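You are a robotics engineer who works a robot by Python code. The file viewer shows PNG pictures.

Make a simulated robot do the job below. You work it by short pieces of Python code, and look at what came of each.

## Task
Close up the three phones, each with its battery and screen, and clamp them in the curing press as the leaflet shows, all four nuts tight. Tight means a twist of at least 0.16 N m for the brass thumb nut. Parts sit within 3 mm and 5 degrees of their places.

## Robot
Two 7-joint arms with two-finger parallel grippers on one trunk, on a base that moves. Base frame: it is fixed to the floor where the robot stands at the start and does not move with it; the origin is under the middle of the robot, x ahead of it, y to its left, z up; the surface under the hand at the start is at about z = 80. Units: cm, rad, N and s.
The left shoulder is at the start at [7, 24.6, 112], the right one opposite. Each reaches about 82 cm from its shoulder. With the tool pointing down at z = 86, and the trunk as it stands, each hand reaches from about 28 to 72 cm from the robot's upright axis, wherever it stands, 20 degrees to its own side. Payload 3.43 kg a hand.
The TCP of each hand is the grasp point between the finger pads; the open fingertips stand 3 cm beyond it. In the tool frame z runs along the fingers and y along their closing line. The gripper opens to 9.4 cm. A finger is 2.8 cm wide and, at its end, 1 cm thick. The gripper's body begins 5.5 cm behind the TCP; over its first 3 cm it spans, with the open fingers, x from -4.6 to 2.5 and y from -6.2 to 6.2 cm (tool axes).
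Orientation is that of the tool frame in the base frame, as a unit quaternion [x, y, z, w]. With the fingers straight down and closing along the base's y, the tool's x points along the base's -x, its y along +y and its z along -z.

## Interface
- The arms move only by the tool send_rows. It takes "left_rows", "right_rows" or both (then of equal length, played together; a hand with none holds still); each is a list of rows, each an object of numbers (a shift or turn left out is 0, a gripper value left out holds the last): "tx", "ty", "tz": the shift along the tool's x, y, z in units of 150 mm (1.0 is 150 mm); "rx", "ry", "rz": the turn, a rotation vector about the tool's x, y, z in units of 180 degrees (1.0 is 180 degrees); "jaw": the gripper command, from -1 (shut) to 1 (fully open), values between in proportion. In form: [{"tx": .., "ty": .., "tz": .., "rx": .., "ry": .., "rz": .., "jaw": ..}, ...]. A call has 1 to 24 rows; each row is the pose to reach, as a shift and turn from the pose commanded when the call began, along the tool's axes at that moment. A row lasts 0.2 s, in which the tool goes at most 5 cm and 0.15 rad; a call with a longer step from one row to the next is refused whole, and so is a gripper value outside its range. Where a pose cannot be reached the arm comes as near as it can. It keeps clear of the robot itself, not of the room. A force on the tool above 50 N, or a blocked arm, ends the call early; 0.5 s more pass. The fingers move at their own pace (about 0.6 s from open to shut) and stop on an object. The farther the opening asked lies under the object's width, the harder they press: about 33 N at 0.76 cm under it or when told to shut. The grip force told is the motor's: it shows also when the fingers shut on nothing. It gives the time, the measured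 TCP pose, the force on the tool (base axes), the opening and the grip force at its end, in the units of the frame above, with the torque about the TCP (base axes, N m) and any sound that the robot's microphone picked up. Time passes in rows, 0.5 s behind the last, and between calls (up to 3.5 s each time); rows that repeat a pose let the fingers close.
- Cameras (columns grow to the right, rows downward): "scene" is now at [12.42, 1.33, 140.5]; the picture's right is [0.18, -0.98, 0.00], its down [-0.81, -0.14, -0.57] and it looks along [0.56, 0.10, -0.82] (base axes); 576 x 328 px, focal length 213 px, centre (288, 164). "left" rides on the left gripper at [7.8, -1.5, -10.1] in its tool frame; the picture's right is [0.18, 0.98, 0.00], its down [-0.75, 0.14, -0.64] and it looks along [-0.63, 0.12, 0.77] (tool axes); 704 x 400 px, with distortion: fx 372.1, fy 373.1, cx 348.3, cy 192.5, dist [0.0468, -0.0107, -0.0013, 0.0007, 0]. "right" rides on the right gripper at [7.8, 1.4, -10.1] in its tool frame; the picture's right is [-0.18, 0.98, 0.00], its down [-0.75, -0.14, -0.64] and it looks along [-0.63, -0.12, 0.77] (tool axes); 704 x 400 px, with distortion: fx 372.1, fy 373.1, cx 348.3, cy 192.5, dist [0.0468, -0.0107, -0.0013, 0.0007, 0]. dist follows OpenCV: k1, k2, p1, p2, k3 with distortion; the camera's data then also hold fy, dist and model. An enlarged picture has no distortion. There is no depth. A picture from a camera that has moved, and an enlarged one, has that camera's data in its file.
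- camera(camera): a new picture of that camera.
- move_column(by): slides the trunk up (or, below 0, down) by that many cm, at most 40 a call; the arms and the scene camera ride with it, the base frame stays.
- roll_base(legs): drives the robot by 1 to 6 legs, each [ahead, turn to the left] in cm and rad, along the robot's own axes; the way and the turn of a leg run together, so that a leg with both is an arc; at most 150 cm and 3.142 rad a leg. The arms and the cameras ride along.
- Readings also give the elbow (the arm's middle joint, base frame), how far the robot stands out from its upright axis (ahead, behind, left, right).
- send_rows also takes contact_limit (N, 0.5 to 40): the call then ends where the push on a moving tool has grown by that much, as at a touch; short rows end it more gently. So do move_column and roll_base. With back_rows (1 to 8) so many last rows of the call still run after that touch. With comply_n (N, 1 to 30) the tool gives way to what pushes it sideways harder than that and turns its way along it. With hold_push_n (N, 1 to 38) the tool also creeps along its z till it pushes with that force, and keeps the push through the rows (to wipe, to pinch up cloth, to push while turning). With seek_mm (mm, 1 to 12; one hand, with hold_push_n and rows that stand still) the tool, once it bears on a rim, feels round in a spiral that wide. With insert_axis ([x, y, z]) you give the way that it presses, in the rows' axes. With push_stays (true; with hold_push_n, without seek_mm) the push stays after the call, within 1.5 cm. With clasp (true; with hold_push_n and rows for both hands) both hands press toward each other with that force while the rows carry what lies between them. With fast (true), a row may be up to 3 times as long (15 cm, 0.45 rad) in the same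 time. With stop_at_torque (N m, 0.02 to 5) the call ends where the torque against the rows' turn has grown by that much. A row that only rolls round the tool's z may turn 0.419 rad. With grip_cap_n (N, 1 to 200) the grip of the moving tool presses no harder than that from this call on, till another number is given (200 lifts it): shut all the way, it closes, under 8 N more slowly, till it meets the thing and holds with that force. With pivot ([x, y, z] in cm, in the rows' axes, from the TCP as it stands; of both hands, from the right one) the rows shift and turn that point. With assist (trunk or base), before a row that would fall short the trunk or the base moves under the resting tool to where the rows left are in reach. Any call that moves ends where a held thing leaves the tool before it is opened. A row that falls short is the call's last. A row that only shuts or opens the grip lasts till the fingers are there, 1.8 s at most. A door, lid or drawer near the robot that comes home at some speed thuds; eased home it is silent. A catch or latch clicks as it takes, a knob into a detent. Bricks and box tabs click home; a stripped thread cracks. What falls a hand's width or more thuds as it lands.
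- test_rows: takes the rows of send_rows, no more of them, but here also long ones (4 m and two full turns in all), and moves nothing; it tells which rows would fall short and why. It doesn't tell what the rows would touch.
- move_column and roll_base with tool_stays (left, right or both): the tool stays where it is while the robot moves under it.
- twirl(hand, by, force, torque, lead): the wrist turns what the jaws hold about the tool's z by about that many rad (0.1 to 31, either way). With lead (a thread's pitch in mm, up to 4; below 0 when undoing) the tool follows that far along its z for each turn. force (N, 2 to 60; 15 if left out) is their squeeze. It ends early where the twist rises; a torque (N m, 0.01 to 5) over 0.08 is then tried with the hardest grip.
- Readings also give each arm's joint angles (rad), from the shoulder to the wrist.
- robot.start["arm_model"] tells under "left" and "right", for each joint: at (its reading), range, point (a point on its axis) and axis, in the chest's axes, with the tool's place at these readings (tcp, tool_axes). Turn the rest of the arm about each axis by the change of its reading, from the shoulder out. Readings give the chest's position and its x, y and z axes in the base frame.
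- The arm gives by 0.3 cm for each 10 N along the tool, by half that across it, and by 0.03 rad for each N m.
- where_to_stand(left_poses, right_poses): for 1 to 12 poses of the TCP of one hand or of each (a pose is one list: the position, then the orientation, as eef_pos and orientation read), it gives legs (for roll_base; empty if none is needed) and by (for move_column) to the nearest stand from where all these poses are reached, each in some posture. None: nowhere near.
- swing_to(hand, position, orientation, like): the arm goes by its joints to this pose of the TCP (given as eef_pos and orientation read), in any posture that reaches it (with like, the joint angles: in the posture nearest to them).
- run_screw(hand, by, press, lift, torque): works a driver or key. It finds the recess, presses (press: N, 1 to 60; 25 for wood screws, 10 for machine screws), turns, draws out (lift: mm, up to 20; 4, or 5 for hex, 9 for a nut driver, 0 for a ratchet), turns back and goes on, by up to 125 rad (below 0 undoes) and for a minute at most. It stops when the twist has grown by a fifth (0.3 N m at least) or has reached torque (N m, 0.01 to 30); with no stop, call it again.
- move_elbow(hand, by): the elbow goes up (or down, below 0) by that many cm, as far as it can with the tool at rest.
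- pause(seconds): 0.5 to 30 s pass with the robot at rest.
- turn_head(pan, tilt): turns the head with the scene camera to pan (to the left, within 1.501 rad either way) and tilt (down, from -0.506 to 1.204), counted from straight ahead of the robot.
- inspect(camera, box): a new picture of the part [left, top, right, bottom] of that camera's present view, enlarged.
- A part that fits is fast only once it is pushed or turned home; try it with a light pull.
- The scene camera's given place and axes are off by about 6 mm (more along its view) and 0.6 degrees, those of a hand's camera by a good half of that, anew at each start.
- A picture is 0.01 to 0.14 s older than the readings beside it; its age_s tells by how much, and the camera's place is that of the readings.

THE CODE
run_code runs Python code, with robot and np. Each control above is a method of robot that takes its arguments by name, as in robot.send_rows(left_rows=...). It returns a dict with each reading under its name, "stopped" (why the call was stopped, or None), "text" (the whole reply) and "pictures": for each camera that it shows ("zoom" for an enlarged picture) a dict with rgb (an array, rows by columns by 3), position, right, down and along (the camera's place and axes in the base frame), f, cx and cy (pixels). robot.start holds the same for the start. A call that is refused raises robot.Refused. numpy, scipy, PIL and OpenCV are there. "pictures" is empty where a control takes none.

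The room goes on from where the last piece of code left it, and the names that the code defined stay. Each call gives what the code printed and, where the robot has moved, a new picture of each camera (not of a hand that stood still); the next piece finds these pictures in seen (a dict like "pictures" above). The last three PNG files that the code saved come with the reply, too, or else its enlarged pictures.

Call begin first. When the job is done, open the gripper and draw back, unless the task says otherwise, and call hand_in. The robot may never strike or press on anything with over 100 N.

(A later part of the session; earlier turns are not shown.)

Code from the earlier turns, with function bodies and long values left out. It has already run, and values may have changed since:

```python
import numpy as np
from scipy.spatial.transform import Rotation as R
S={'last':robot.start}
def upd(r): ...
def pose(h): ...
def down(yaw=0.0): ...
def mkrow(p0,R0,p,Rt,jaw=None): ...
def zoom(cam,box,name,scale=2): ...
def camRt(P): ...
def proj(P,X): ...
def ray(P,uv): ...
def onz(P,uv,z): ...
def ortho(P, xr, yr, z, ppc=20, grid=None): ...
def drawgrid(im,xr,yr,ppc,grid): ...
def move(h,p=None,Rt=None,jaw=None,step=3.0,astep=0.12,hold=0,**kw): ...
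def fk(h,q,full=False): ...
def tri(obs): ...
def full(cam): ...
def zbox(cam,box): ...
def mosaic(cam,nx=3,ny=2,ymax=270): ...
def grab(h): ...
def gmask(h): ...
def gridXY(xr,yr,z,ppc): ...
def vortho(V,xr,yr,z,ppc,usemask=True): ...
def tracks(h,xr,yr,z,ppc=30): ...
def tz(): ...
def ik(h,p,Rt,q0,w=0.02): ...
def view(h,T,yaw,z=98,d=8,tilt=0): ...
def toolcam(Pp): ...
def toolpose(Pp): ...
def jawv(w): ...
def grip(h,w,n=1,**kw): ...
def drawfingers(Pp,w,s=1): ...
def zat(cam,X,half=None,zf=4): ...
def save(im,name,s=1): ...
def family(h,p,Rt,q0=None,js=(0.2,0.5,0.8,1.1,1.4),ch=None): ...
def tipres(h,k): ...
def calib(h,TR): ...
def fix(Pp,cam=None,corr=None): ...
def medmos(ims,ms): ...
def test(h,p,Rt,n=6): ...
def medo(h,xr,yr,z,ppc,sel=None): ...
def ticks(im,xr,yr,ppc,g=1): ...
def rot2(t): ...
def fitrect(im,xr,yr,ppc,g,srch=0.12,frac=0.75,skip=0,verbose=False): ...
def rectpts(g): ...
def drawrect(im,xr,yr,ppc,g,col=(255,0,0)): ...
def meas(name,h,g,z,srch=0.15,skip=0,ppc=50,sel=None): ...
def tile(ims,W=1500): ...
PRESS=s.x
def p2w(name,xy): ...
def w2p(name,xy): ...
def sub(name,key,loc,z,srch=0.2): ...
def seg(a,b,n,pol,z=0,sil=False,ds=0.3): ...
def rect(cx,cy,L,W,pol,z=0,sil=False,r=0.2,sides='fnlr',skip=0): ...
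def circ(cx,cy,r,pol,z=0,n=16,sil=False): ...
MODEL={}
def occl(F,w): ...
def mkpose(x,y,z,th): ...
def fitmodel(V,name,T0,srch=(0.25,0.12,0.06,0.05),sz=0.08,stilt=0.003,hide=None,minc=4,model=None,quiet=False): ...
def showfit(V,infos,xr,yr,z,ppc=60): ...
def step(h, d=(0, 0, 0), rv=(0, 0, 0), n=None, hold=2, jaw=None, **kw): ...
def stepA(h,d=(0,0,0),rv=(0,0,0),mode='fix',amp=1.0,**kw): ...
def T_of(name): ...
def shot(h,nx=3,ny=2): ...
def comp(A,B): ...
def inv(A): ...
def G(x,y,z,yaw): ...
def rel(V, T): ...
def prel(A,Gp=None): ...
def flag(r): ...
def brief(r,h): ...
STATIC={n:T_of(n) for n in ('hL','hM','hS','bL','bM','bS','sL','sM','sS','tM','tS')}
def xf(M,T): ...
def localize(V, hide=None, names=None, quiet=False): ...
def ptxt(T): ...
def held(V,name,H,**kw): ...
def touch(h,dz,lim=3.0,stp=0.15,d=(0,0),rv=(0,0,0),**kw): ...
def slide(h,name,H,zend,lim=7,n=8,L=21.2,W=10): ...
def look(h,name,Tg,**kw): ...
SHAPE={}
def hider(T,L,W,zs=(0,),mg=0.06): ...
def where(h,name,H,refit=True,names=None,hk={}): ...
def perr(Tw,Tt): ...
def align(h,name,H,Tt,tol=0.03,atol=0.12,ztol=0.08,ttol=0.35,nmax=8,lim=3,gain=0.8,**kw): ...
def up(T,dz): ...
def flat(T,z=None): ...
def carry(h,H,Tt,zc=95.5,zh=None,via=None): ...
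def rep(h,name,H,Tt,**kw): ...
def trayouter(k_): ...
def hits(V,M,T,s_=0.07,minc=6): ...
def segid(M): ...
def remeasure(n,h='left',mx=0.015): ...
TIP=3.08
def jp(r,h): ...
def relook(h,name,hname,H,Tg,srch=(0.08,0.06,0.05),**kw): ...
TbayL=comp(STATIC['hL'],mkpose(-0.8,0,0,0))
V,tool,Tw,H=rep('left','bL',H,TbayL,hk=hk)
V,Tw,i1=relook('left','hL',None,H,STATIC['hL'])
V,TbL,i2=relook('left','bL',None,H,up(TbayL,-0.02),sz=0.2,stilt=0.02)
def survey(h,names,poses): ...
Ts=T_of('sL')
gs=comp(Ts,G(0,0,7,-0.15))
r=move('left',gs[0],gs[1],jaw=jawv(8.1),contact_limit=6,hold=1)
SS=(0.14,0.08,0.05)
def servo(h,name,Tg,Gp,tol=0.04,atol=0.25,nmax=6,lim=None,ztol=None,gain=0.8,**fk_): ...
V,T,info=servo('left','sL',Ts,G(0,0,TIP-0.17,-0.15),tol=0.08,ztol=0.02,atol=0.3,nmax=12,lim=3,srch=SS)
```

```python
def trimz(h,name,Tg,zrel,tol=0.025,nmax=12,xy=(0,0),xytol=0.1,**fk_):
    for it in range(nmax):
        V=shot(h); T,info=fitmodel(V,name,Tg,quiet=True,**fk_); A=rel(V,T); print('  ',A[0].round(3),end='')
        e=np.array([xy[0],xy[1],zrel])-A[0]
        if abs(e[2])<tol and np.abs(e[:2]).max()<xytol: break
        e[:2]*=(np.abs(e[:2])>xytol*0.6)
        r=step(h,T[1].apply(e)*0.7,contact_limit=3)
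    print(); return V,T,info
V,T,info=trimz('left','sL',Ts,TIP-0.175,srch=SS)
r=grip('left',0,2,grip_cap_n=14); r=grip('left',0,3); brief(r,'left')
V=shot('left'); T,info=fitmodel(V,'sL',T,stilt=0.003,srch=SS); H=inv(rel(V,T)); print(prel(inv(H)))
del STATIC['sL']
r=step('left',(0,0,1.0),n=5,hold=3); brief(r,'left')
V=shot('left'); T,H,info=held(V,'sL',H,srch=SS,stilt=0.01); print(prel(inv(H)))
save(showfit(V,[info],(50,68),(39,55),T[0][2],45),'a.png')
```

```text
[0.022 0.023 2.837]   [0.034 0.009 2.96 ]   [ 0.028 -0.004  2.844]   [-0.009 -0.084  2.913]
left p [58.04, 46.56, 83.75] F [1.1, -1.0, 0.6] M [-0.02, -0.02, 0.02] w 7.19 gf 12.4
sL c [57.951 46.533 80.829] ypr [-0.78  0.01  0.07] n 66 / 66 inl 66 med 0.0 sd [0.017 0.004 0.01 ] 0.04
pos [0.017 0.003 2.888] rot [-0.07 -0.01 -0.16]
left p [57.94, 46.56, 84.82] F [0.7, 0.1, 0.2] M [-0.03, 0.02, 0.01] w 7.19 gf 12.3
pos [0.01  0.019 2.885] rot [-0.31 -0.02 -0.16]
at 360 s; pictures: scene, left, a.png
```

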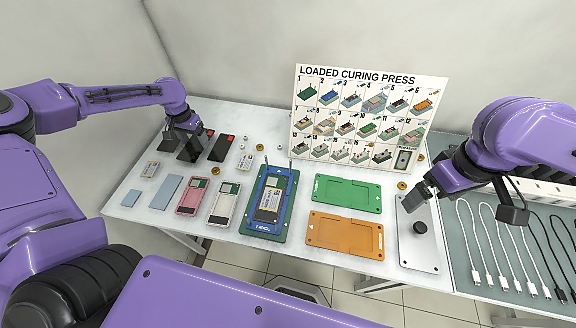

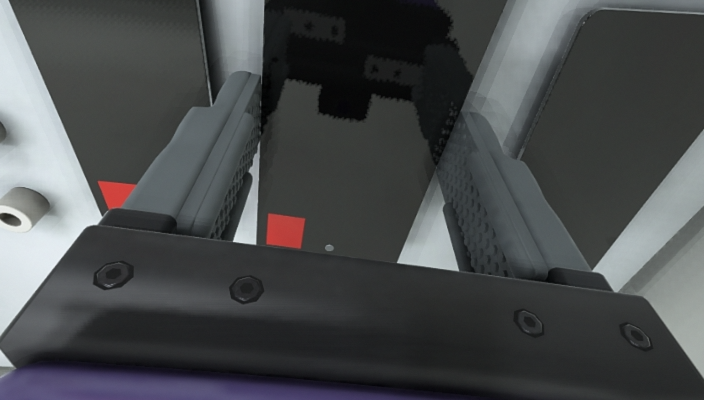

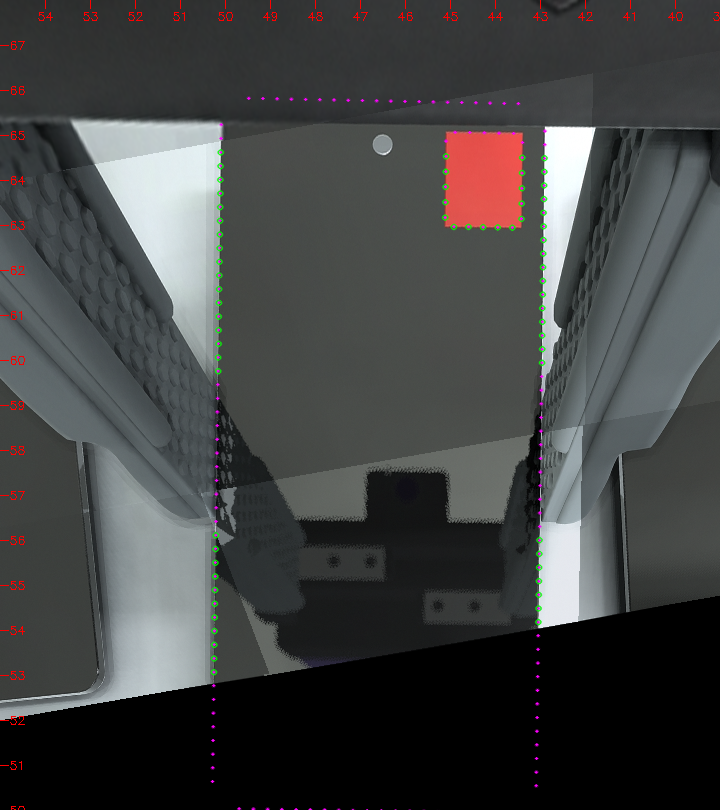

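```python
def prel(A,Gp=None):
    f=lambda v,n: '['+' '.join(('%.'+str(n)+'f')%x for x in v)+']'
    return 'pos %s rot %s'%(f(A[0],3),f(np.degrees((A[1]*(down(0) if Gp is None else Gp[1]).inv()).as_rotvec()),2))
HsL=inv((np.array([0.014,0.01,2.887]),R.from_rotvec(np.radians([-0.18,-0.01,-0.16]))*down(0))); H=HsL
STATIC['bL']=up(comp(STATIC['hL'],mkpose(-0.8+0.034,0.056,0,-0.1)),-0.025)
Tsc=up(STATIC['hL'],0.29)
p,Rt=pose('left'); r=move('left',[p[0],p[1],95.3],Rt,step=1.5)
tg=comp(Tsc,inv(H)); r=move('left',[48,24,95.3],tg[1],step=1.8); r=move('left',[tg[0][0],tg[0][1],95.0],tg[1],step=1.5,hold=1); jp(r,'left')
V=shot('left'); T,H2,info=held(V,'sL',H,srch=(0.08,0.05),stilt=0.005); print(prel(inv(H2)))
del STATIC['bL']
V,tool,Tw,H=align('left','sL',H,up(Tsc,9),tol=0.15,atol=0.5,ztol=0.4,ttol=0.6,refit=False)
V,Tw,info=relook('left','hL','sL',H,STATIC['hL'],srch=(0.12,0.06,0.05))
r=touch('left',7.0,3,0.4)
V,tool,Tw,H=align('left','sL',H,up(Tsc,1.2),tol=0.08,atol=0.35,ztol=0.15,ttol=0.5,refit=False)
T,H2,info=held(V,'sL',H,srch=(0.06,0.05),stilt=0.005); print(prel(inv(H2)))
save(showfit(V,[V['infos'][1],info],(36,56),(3,28),82.3,45),'a.png')
```

```text
q [2.548, 0.56, 0.656, 2.244, -0.705, -1.117, 1.471] elbow [29.88, 38.26, 132.25] out [43.7, 27.2, 46.1, 56.4]
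pos [0.008 0.007 2.886] rot [-0.20 -0.03 -0.15]
  off [0.097 0.045 0.445] [ 0.07 -0.36  0.22] | H pos [0.014 0.010 2.887] rot [-0.18 -0.01 -0.16] | map (np.int64(254), array([0.002, 0.004, 0.004]))
  off [ 0.046  0.032 -0.032] [-0.02  0.16 -0.27] | H pos [0.014 0.010 2.887] rot [-0.18 -0.01 -0.16] | map (np.int64(251), array([0.002, 0.004, 0.004]))
hL too few edges 0
hL [44.748 14.188 82.451] ypr [2.71 0.   0.  ] inl None map 251
left p [44.83, 14.23, 87.67] F [-0.2, 0.1, -0.4] M [0.0, -0.02, 0.03] w 7.19 gf 11.7
  off [-0.016  0.051  0.793] [ 0.02  0.14 -0.26] | H pos [0.014 0.010 2.887] rot [-0.18 -0.01 -0.16] | map (np.int64(191), array([0.003, 0.003, 0.004]))
  off [-0.016  0.045  0.037] [0.01 0.12 0.23] | H pos [0.014 0.010 2.887] rot [-0.18 -0.01 -0.16] | map (np.int64(177), array([0.003, 0.003, 0.004]))
pos [-0.017 0.012 2.915] rot [-0.27 0.01 -0.15]
at 373 s; pictures: scene, left, a.png
```

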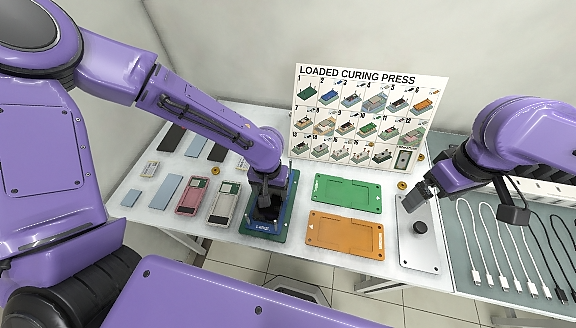

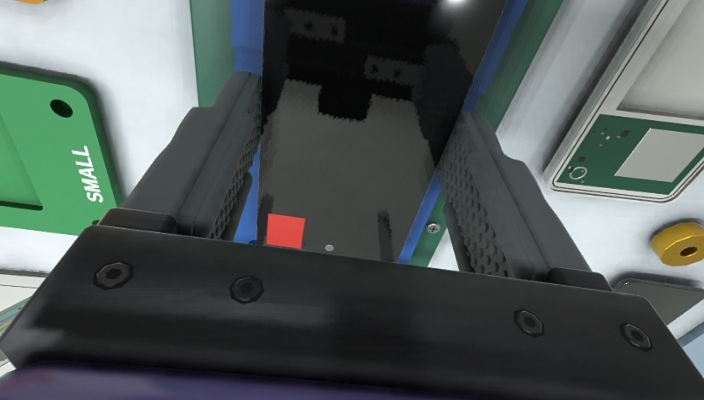

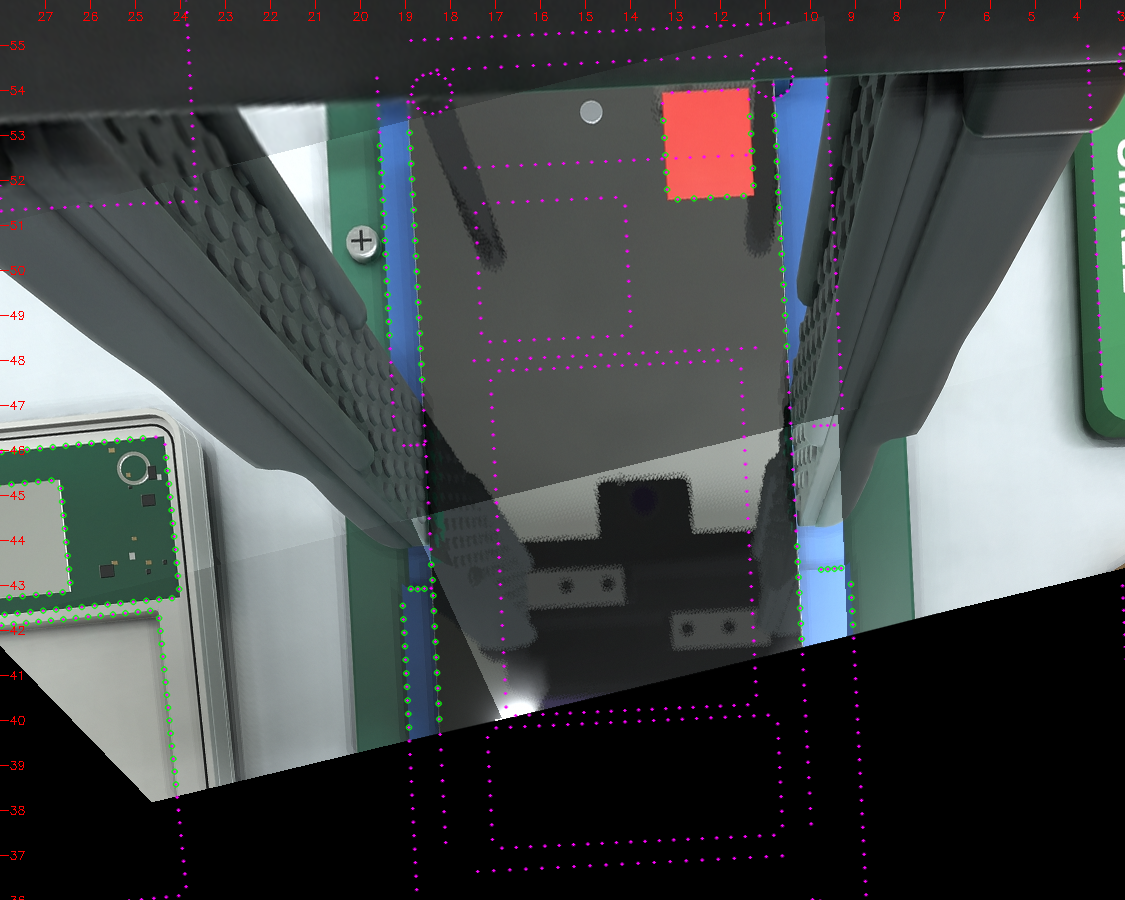

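```python
Robs=down(92.8)*R.from_euler('y',-15,degrees=True)
r=move('right',[44,-14,98],down(80)); r=move('right',[45.5,-3,92],Robs,hold=2,contact_limit=6); jp(r,'right')
def ends(z=82.8,L=7.9,W=3.6,zf=6):
    Tp=mkpose(PRESS[0],PRESS[1],z,PRESS[2]); ims=[]
    for sx in (1,-1):
        X=Tp[0]+Tp[1].apply([sx*(L-0.5),-W+1.2,0]); ims.append(zat('right',X,zf=zf)['rgb'][::-1,::-1])
    return np.hstack(ims[::-1])
save(ends(),'a.png')
```

```text
q [1.868, 0.641, 1.237, 2.119, -1.049, -1.253, 0.14] elbow [37.9, -39.89, 118.29] out [45.0, 27.2, 43.4, 46.7]
at 381 s; pictures: scene, right, a.png
```

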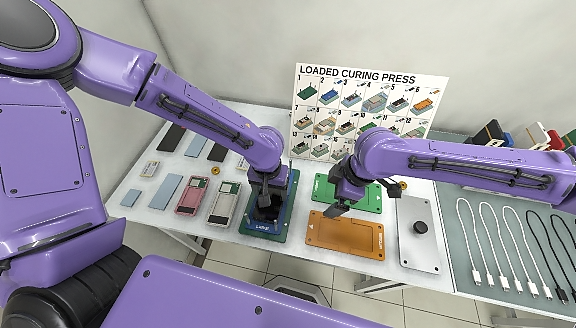

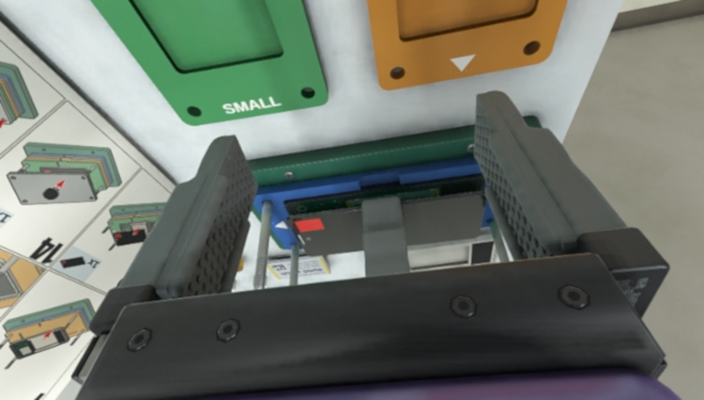

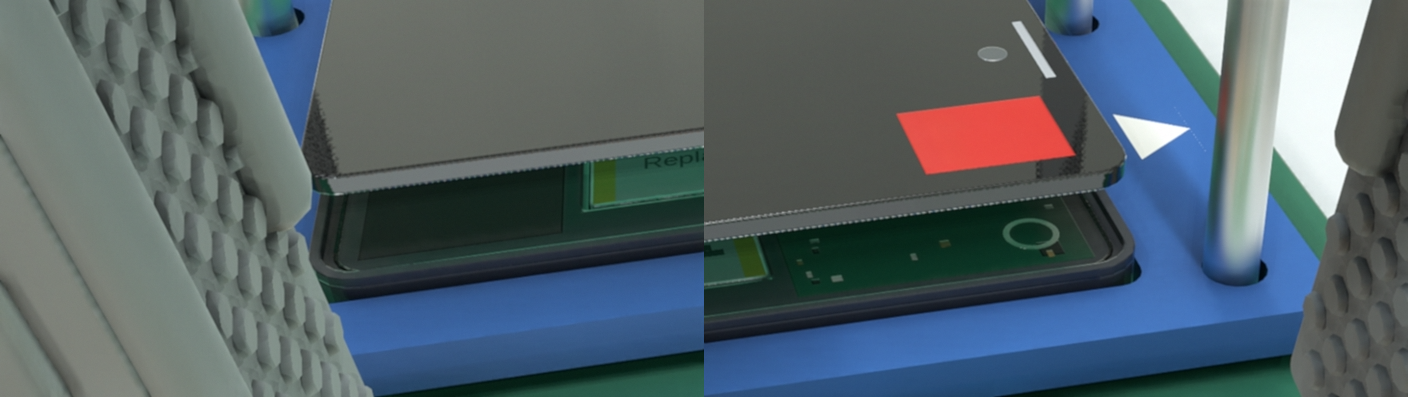

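```python
def rshot():
    V=shot('right'); Tp=mkpose(PRESS[0],PRESS[1],ZOBS,PRESS[2])
    for x in (-6,0,6): V['tiles'].append(zat('right',Tp[0]+Tp[1].apply([x,-1.5,0]),zf=6))
    return V
def lefthide(tool,w):
    def f(X,cam):
        o=np.zeros(len(X),bool); Xl=tool[1].inv().apply(X-tool[0]); cl=tool[1].inv().apply(cam-tool[0])
        for t in np.linspace(0.002,0.6,150):
            Y=Xl+(cl-Xl)*t; o|=((np.abs(Y[:,0])<1.6)&(np.abs(Y[:,1])>w/2-0.03)&(np.abs(Y[:,1])<w/2+1.9)&(Y[:,2]<3.1))|((Y[:,0]>-4.7)&(Y[:,0]<2.6)&(np.abs(Y[:,1])<6.3)&(Y[:,2]<-5.4))
        return o
    return f
def cross(hn,sn,Tw,tool):
    Vr=rshot(); lh=lefthide(tool,S['last']['left_gripper_width']); hs=hider(Tw,*SHAPE[sn]); hd=lambda X,c: lh(X,c)|hs(X,c)
    tr,Tm,i0=localize(Vr,hd,quiet=True,names=[n for n in STATIC if n[0] in 'to'])
    Th_,i1=fitmodel(Vr,hn,comp(Tm,STATIC[hn]),hide=hd,srch=(0.12,0.06,0.05),sz=0.01,stilt=0.0005)
    Ts_,i2=fitmodel(Vr,sn,comp(Tm,Tw),hide=lh,srch=(0.12,0.06,0.05),sz=0.02,stilt=0.002)
    print('housing',ptxt(comp(inv(Tm),Th_)),'screen',ptxt(comp(inv(Tm),Ts_)),'rel',[a.round(3) for a in perr(Ts_,Th_)]); return Vr,[i0,i1,i2]
ZOBS=83.0
Vr,inf=cross('hL','sL',Tw,tool); print('left says',ptxt(Tw),ptxt(STATIC['hL']))
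save(showfit(Vr,inf,(33,57),(7,22),82.45,45),'a.png')
```

```text
hL c [44.828 14.123 82.411] ypr [ 2.97 -0.05  0.05] n 44 / 49 inl 33 med 0.005 sd [0.019 0.034 0.01 ] 0.39
sL c [44.829 14.15  83.938] ypr [ 3.    0.17 -0.05] n 93 / 95 inl 88 med 0.005 sd [0.005 0.016 0.008] 0.1
housing [44.747 14.222 82.45 ] ypr [ 2.97 -0.    0.  ] screen [44.749 14.251 83.977] ypr [ 3.    0.22 -0.1 ] rel [array([0.003, 0.028, 1.527]), array([-0.1  ,  0.215,  0.032])]
left says [44.73  14.232 83.977] ypr [2.94 0.12 0.01] [44.748 14.188 82.451] ypr [2.71 0.   0.  ]
at 381 s; pictures: a.png
```

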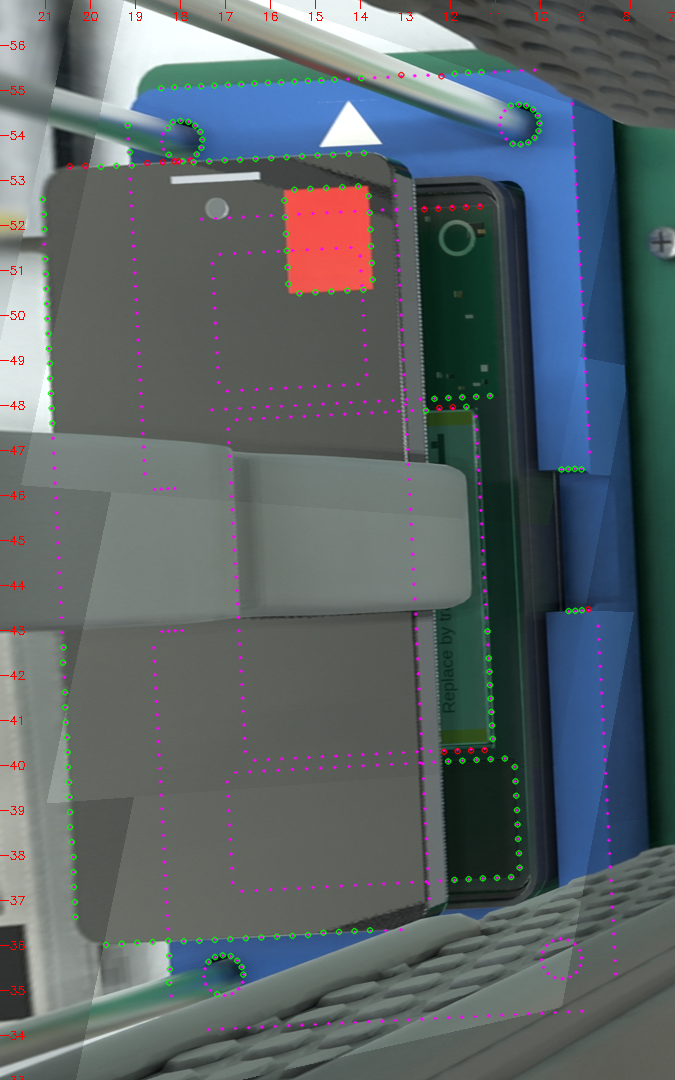

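```python
def yawtune(h,name,H,Tt,atol=0.11,n=8,by=1.0,**kw):
    for i in range(n):
        V,tool,Tw,H=where(h,name,H,**kw); e,a=perr(Tw,Tt); print('  yaw',a.round(2),e.round(2))
        if abs(a[2])<atol: break
        if abs(a[2])>0.36: r=step(h,(0,0,0),(0,0,-np.radians(a[2])*0.8)); continue
        r=upd(robot.move_elbow(hand=h,by=by)); flag(r)
    return V,tool,Tw,H
def align(h,name,H,Tt,tol=0.03,atol=0.12,ztol=0.08,ttol=0.35,nmax=8,lim=3,gain=0.7,dead=0.3,**kw):
    for it in range(nmax+1):
        V,tool,Tw,H=where(h,name,H,**kw); e,a=perr(Tw,Tt); i2=V['infos'][1]
        print('  off',e.round(3),a.round(2),'map',None if i2 is None else int((np.abs(i2['e'])<0.025).sum()))
        if (np.abs(e[:2]).max()<tol and abs(a[2])<atol and abs(e[2])<ztol and np.abs(a[:2]).max()<ttol) or it==nmax: break
        d=Tt[0]-Tw[0]; rv=(Tt[1]*Tw[1].inv()).as_rotvec(); g=1.0 if np.abs(d).max()>0.25 else gain
        rv=rv*np.where(np.degrees(np.abs(rv))>[dead,dead,min(dead,atol)],1,0)
        d=d+np.cross(rv,tool[0]-Tw[0])
        r=step(h,d*g,rv*g,contact_limit=lim)
        if r['stopped']: brief(r,h); break
    print('  H',prel(inv(H)))
    return V,tool,Tw,H
V,tool,Tw,H=yawtune('left','sL',H,up(Tsc,1.2),refit=False)
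V,tool,Tw,H=align('left','sL',H,up(Tsc,0.32),tol=0.025,atol=0.16,ztol=0.07,ttol=0.3,nmax=12,refit=False)
save(ends(),'a.png')
```

```text
yaw [-0.01  0.14  0.23] [0.02 0.05 0.02]
  yaw [0.03 0.14 0.2 ] [0.01 0.   0.02]
  yaw [0.02 0.11 0.24] [ 0.04 -0.    0.02]
  yaw [0.01 0.1  0.21] [ 0.04 -0.01  0.03]
  yaw [0.04 0.14 0.23] [0.   0.01 0.02]
  yaw [0.03 0.13 0.22] [ 0.02 -0.    0.01]
  yaw [0.02 0.12 0.24] [ 0.03 -0.01  0.03]
  yaw [0.03 0.11 0.24] [ 0.02 -0.02  0.03]
  off [ 0.016 -0.013  0.911] [-0.    0.12  0.22] map 176
  off [ 0.06   0.04  -0.026] [-0.    0.12  0.23] map 154
  off [-0.045  0.02   0.04 ] [ 0.11 -0.34 -0.28] map 155
  off [0.102 0.033 0.017] [-0.02  0.14 -0.27] map 152
  off [-0.008  0.009 -0.006] [0.02 0.16 0.21] map 155
  off [-0.003  0.004 -0.005] [0.   0.17 0.22] map 155
  off [-0.071 -0.008 -0.097] [ 0.01  0.18 -0.28] map 152
  off [-0.045 -0.015  0.001] [0.   0.15 0.22] map 156
  off [0.078 0.005 0.077] [-0.01  0.19  0.23] map 155
  off [-0.027 -0.02  -0.058] [ 0.    0.16 -0.27] map 154
  off [ 0.091  0.005 -0.087] [-0.01  0.17 -0.26] map 148
  off [-0.011 -0.024 -0.002] [-0.01  0.18  0.23] map 156
  off [-0.005 -0.021 -0.007] [-0.01  0.19  0.24] map 156
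  H pos [0.014 0.010 2.887] rot [-0.18 -0.01 -0.16]
at 396 s; pictures: scene, left, a.png
```

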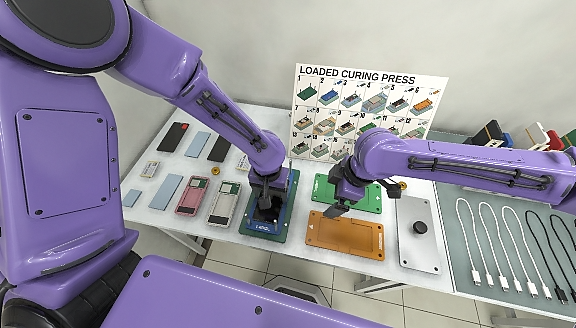

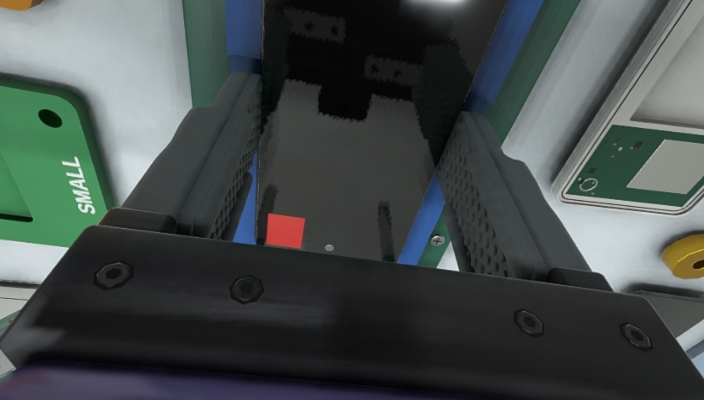

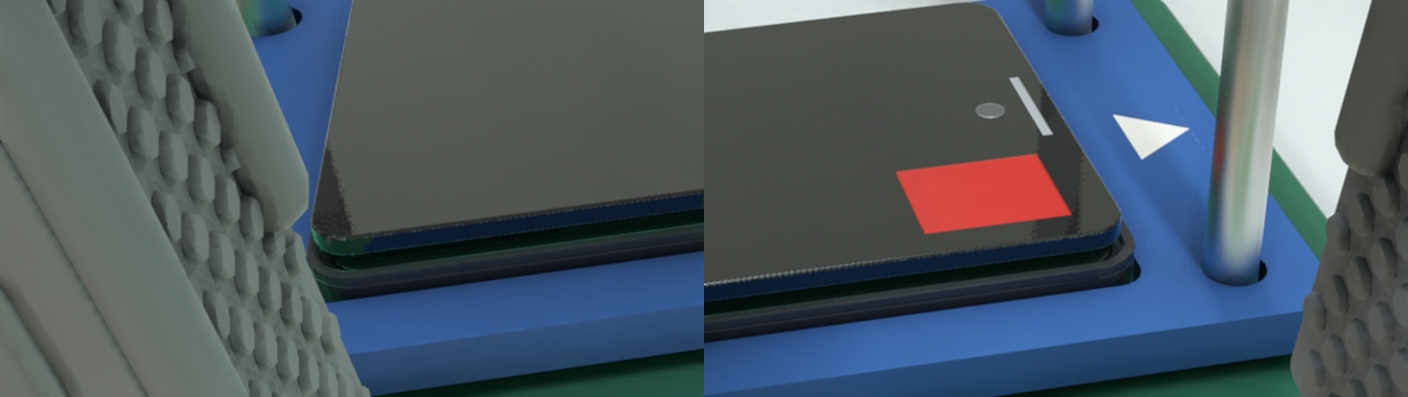

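```python
r=touch('left',0.5,2.0,0.03,d=(0,0.015))
V,tool,Tw,H=rep('left','sL',H,Tsc,refit=False)
T,H2,info=held(V,'sL',H,srch=(0.06,0.05),stilt=0.005); print(prel(inv(H2)))
save(ends(),'a.png')
```

```text
STOPPED: stopped in row 16 (left hand): the force on the tool changed by as much as was asked; the commanded pose now l
left p [44.68, 14.12, 85.63] F [0.3, 0.0, 0.8] M [0.01, 0.06, 0.01] w 7.19 gf 11.8
  off [-0.044 -0.022  0.039] [0.04 0.23 0.24] | H pos [0.014 0.010 2.887] rot [-0.18 -0.01 -0.16] | map 147
pos [0.011 0.004 2.908] rot [-0.09 0.04 -0.09]
at 400 s; pictures: scene, a.png
```

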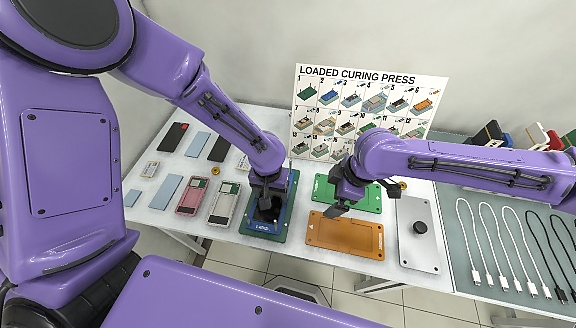

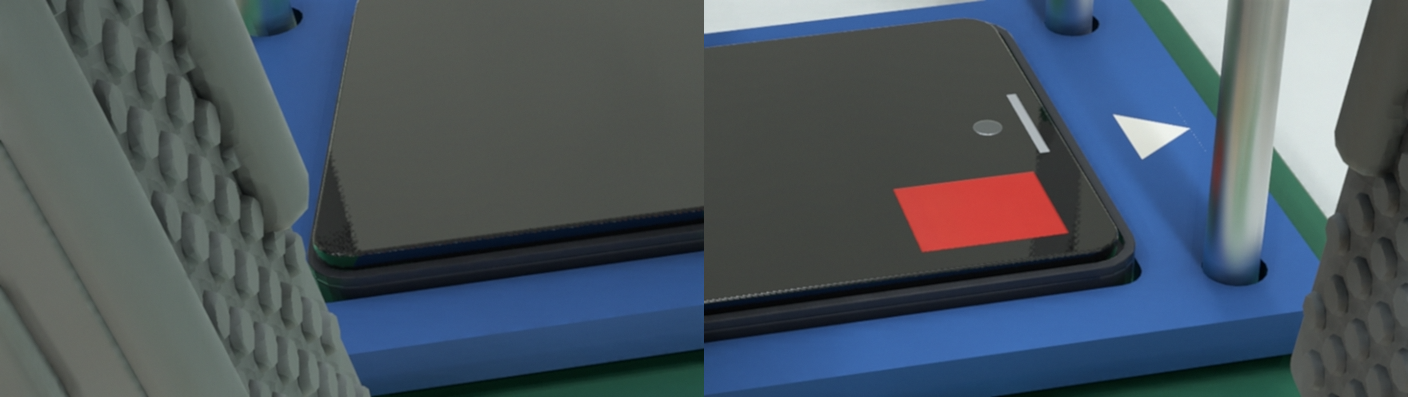

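```python
r=grip('left',7.9,3); brief(r,'left')
r=step('left',(0,0,2.5),n=5,contact_limit=4)
r=move('left',[42,15,95],down(PRESS[2]),jaw=1,hold=2)
ThL=STATIC.pop('hL')
V,TsL,i2=look('left','sL',Tsc,stilt=0.01,sz=0.1,srch=(0.1,0.06,0.05)); print([a.round(3) for a in perr(TsL,ThL)])
r=move('left',[44,32,98],down(PRESS[2]))
Vr=rshot(); tr,Tm,i0=localize(Vr,quiet=True); Ts_,i2=fitmodel(Vr,'sL',comp(Tm,TsL),srch=(0.08,0.06,0.05),sz=0.1,stilt=0.01); print([a.round(3) for a in perr(comp(inv(Tm),Ts_),ThL)])
Tp=mkpose(PRESS[0],PRESS[1],82.7,PRESS[2])
save(np.vstack([ends(),np.hstack([zat('right',Tp[0]+Tp[1].apply([x,2,0]),zf=6)['rgb'][::-1,::-1] for x in (-6,6)])]),'a.png')
```

```text
left p [44.69, 14.12, 85.62] F [-0.3, -0.3, -1.1] M [-0.04, 0.03, 0.02] w 7.86 gf 0.0
sL [44.57 14.18 82.98] ypr [ 2.87  0.66 -0.02] inl (np.int64(97), np.int64(122), array([0.019, 0.003, 0.015])) map 414
[array([-0.179,  0.001,  0.529]), array([-0.025,  0.662,  0.163])]
sL c [44.667 14.332 82.953] ypr [2.99 0.12 0.48] n 73 / 107 inl 59 med 0.002 sd [0.027 0.164 0.071] 0.27
[array([-0.113,  0.149,  0.479]), array([0.383, 0.16 , 0.321])]
at 405 s; pictures: scene, left, a.png
```

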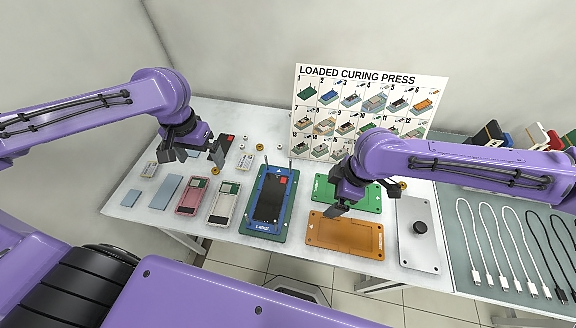

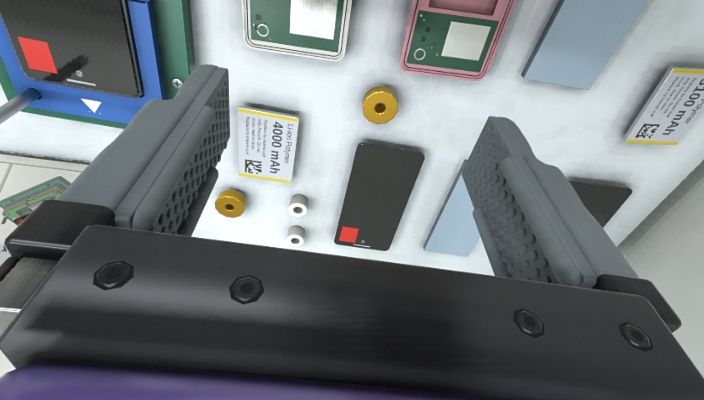

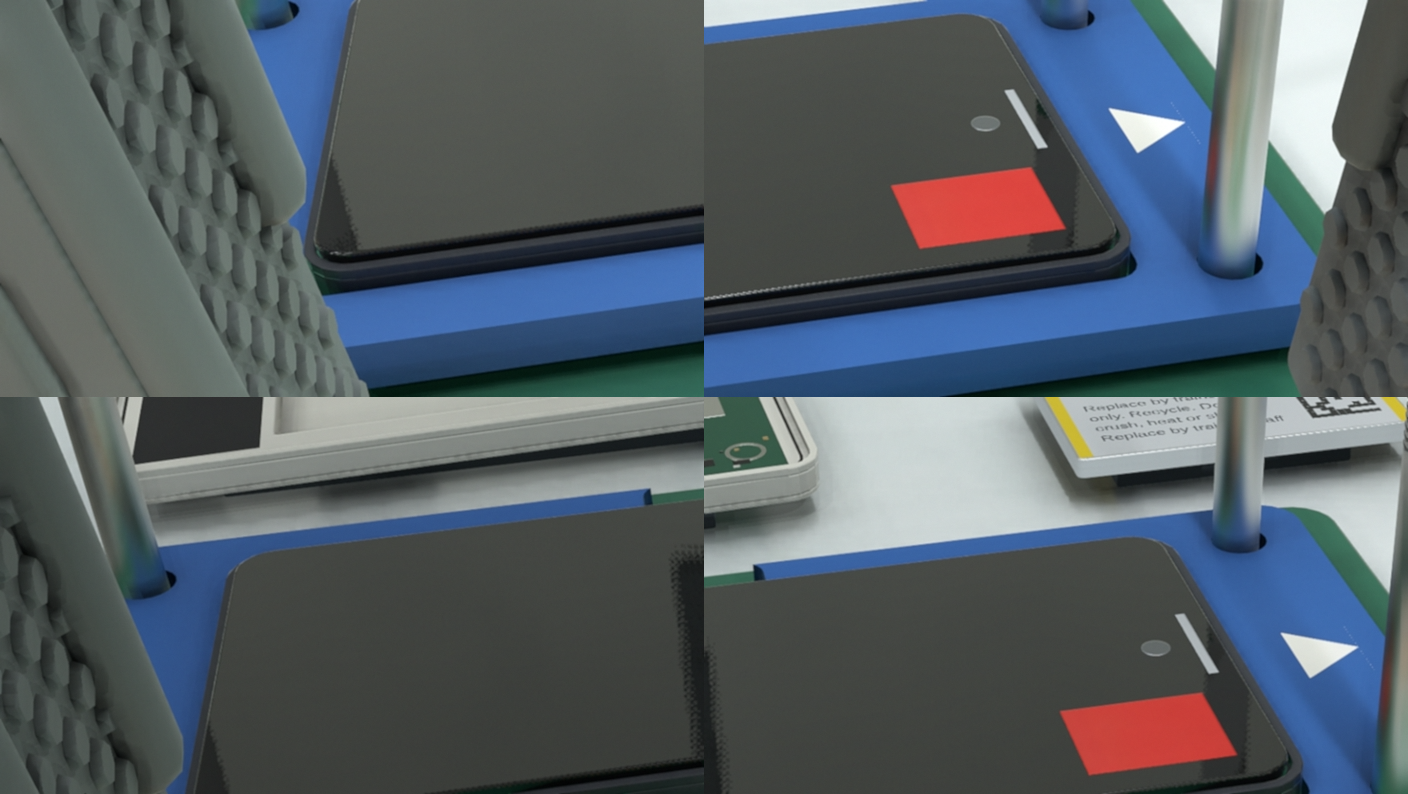

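```python
def tabmodel(k_): M=MODEL['s'+k_]; return M[M[:,6]==0]
def tabcheck(k_,Tsc,Vs):
    M=tabmodel(k_); cen=M[:,:3].mean(0); ob=[]
    for Vv in Vs:
        tool,Tm,i0=localize(Vv,quiet=True); T,inf=fitmodel(Vv,'tab',comp(Tm,Tsc),model=M,srch=(0.2,0.08,0.05),sz=0.001,stilt=0.0001,quiet=True)
        X=comp(inv(Tm),T); X=X[0]+X[1].apply(cen); c=comp(inv(Tm),(camRt(fix(Vv['full']))[1],R.identity()))[0]; ob.append((c,(X-c)/np.linalg.norm(X-c)))
    A=sum(np.eye(3)-np.outer(d,d) for c,d in ob); b=sum((np.eye(3)-np.outer(d,d))@c for c,d in ob); X=np.linalg.solve(A,b)
    print('tab off its seat by',(Tsc[1].inv().apply(X-Tsc[0])-cen).round(3))
tabcheck('L',Tsc,[V,Vr])
Tt=STATIC['tM']; gp=comp(Tt,G(3.5,-4.275,6,0))
r=move('right',gp[0]+[0,0,4],gp[1],jaw=jawv(2.3)); r=move('right',gp[0],gp[1],hold=1,contact_limit=6); jp(r,'right')
V,T,info=servo('right','tM',Tt,G(3.5,-4.275,3.5,0),tol=0.09,atol=0.35,lim=4)
r=touch('right',1.2,3,0.05)
V=shot('right'); T,info=fitmodel(V,'tM',Tt); print(prel(rel(V,T)))
save(showfit(V,[info],(32,50),(-12,6),80.88,45),'a.png')
```

```text
tab off its seat by [-0.03  -0.006 -0.014]
  q [1.894, 0.478, 1.098, 2.101, -1.08, -1.363, 0.3] elbow [39.8, -35.55, 119.12] out [42.7, 27.2, 60.3, 42.7]
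  err [ 0.047 -0.15  -2.512] [ 0.04 -0.38  0.03] inl 151 / 156
  err [-0.033 -0.076  0.002] [-0.1   0.04  0.05] inl 154 / 160
STOPPED: stopped in row 19 (right hand): the force on the tool changed by as much as was asked; the commanded pose now 
right p [43.78, -5.11, 83.7] F [0.0, 0.5, 0.6] M [-0.03, -0.01, 0.0] w 2.26 gf 0.1
tM c [39.815 -8.743 80.779] ypr [ 9.275e+01 -0.000e+00 -5.000e-02] n 155 / 163 inl 155 med 0.0 sd [0.005 0.004 0.009] 0.03
pos [3.454 -4.266 2.669] rot [-0.02 -0.07 -0.05]
at 414 s; pictures: scene, right, a.png
```

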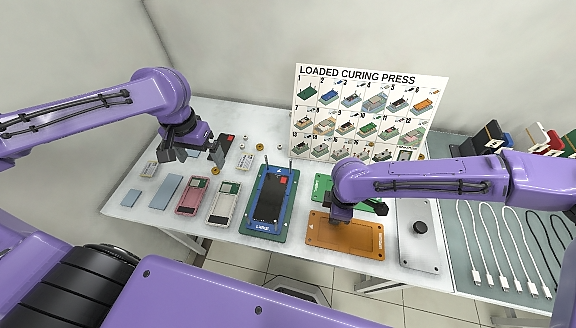

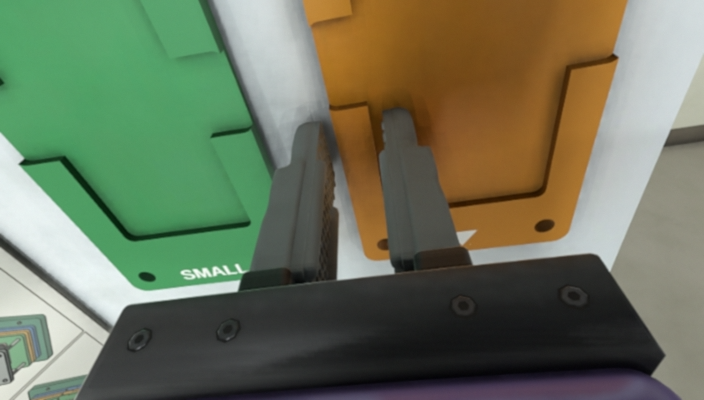

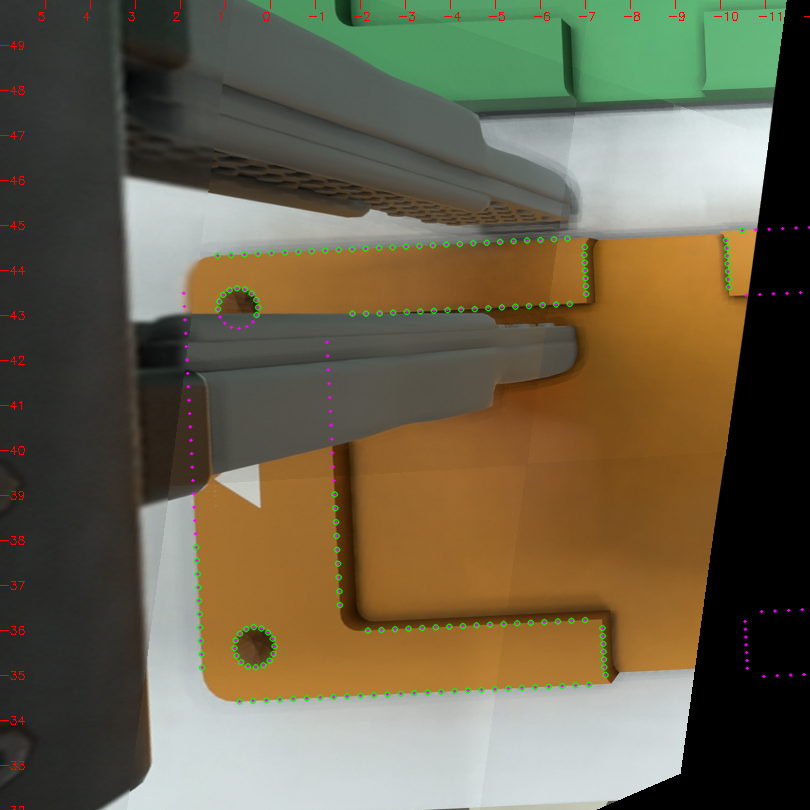

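```python
r=grip('right',0,5,grip_cap_n=200); brief(r,'right')
V=shot('right'); T,info=fitmodel(V,'tM',T); H=inv(rel(V,T)); del STATIC['tM']
r=step('right',(0,0,1.5),n=5,hold=3); brief(r,'right')
V=shot('right'); T,H,info=held(V,'tM',H,stilt=0.03); print(prel(inv(H)))
p,Rt=pose('right'); r=move('right',[p[0],p[1],95.5],Rt,step=1.5)
TP=mkpose(PRESS[0],PRESS[1],92.5,PRESS[2]); tg=comp(TP,inv(H))
r=move('right',[48.3,-5,95.5],Rt,step=2); r=move('right',[48.3,-2,95.5],tg[1],astep=0.08); jp(r,'right')
r=move('right',[tg[0][0],tg[0][1],95.5],tg[1],step=1.5,hold=1,contact_limit=6); jp(r,'right')
V,tool,Tw,H=align('right','tM',H,up(TP,-1.4),tol=0.06,atol=0.3,ztol=0.12,ttol=0.5,lim=3)
save(showfit(V,V['infos'],(42,66),(-12,28),81,28),'a.png')
```

```text
right p [43.78, -5.1, 83.71] F [0.2, 0.2, 0.5] M [-0.03, -0.05, 0.02] w 1.4 gf 32.7
tM c [39.813 -8.749 80.775] ypr [ 9.278e+01 -1.000e-02 -1.000e-02] n 121 / 123 inl 121 med 0.0 sd [0.007 0.005 0.01 ] 0.04
right p [43.85, -5.14, 85.11] F [0.7, 0.2, -1.2] M [0.02, -0.05, 0.0] w 1.4 gf 33.3
pos [3.458 -4.265 2.684] rot [-0.15 -0.06 -0.07]
  q [2.297, 0.243, 0.934, 1.894, -0.599, -1.229, 1.524] elbow [36.59, -29.2, 129.93] out [46.9, 27.2, 60.3, 35.9]
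  q [2.213, -0.108, 1.037, 1.557, -0.476, -1.292, 1.613] elbow [37.77, -19.03, 127.83] out [46.5, 27.2, 60.3, 30.9]
  off [-0.126  0.095  1.642] [ 0.08 -0.25  0.08] map 306
  off [ 0.108 -0.015  0.025] [ 0.05 -0.24  0.06] map 293
  off [ 0.024 -0.023 -0.029] [ 0.06 -0.25  0.06] map 292
  H pos [3.461 -4.268 2.676] rot [-0.05 -0.09 -0.01]
at 433 s; pictures: scene, right, a.png
```

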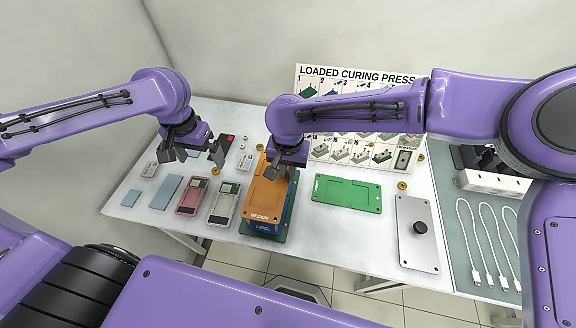

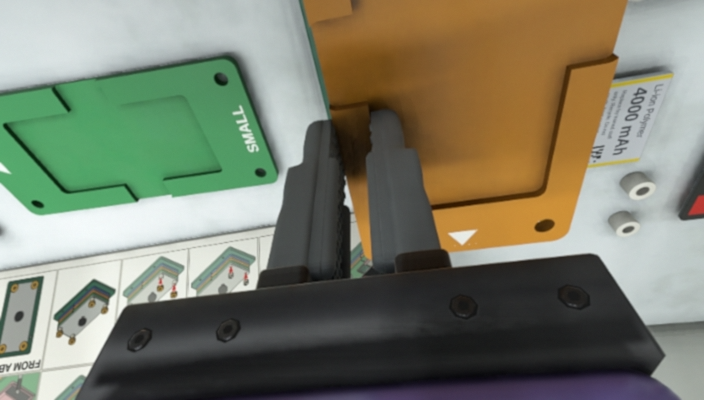

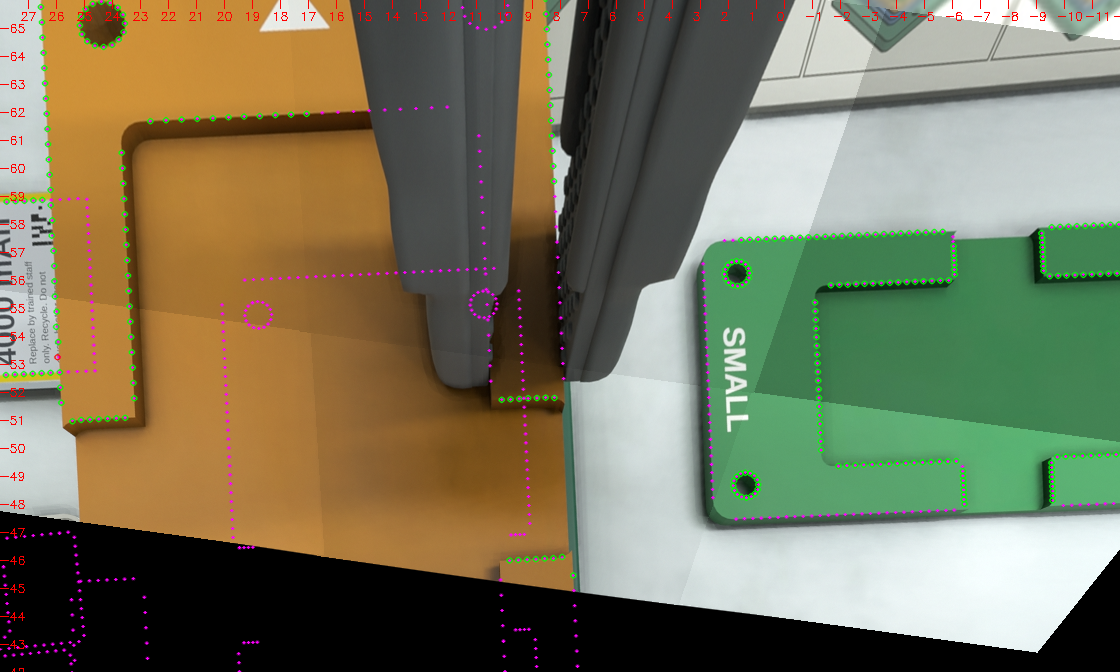

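```python
del STATIC['oL']
def slide(h,name,H,zend,lim=6,n=8,first=None,**kw):
    for it in range(n):
        V,tool,Tw,H=where(h,name,H,**kw); print(name,ptxt(Tw))
        d=np.r_[PRESS[:2]+[0.015,0]-Tw[0][:2]]; dz=Tw[0][2]-zend
        if dz<0.15: break
        r=touch(h,min(dz,1.8 if (it==0 and first) else 2.5),3.5 if (it==0 and first) else lim,0.08 if (it==0 and first) else 0.18,d=d*0.7)
    return V,tool,Tw,H
V,tool,Tw,H=slide('right','tM',H,84.1,first=True)
save(zat('scene',[44.6,14,85],zf=3),'b.png',2)
```

```text
tM [44.672 14.179 91.07 ] ypr [ 2.88 -0.25  0.06]
right p [48.32, 9.95, 92.03] F [0.0, 0.1, -1.5] M [-0.07, -0.04, 0.03] w 1.4 gf 32.4
tM [44.621 14.148 89.367] ypr [ 2.87 -0.26  0.07]
right p [48.32, 10.0, 89.63] F [0.2, 0.4, -1.2] M [-0.08, -0.05, 0.02] w 1.4 gf 33.5
tM [44.72  14.139 86.793] ypr [ 2.86 -0.22  0.04]
right p [48.25, 10.0, 87.12] F [-0.8, -0.3, -1.0] M [-0.05, -0.02, 0.01] w 1.4 gf 32.8
tM [44.64  14.224 84.284] ypr [ 2.61 -0.22 -0.12]
right p [48.25, 9.99, 86.92] F [-0.7, -0.3, -1.3] M [-0.06, -0.04, 0.03] w 1.4 gf 32.7
tM [44.656 14.226 84.137] ypr [ 2.62 -0.21 -0.12]
at 445 s; pictures: scene, right, b.png
```

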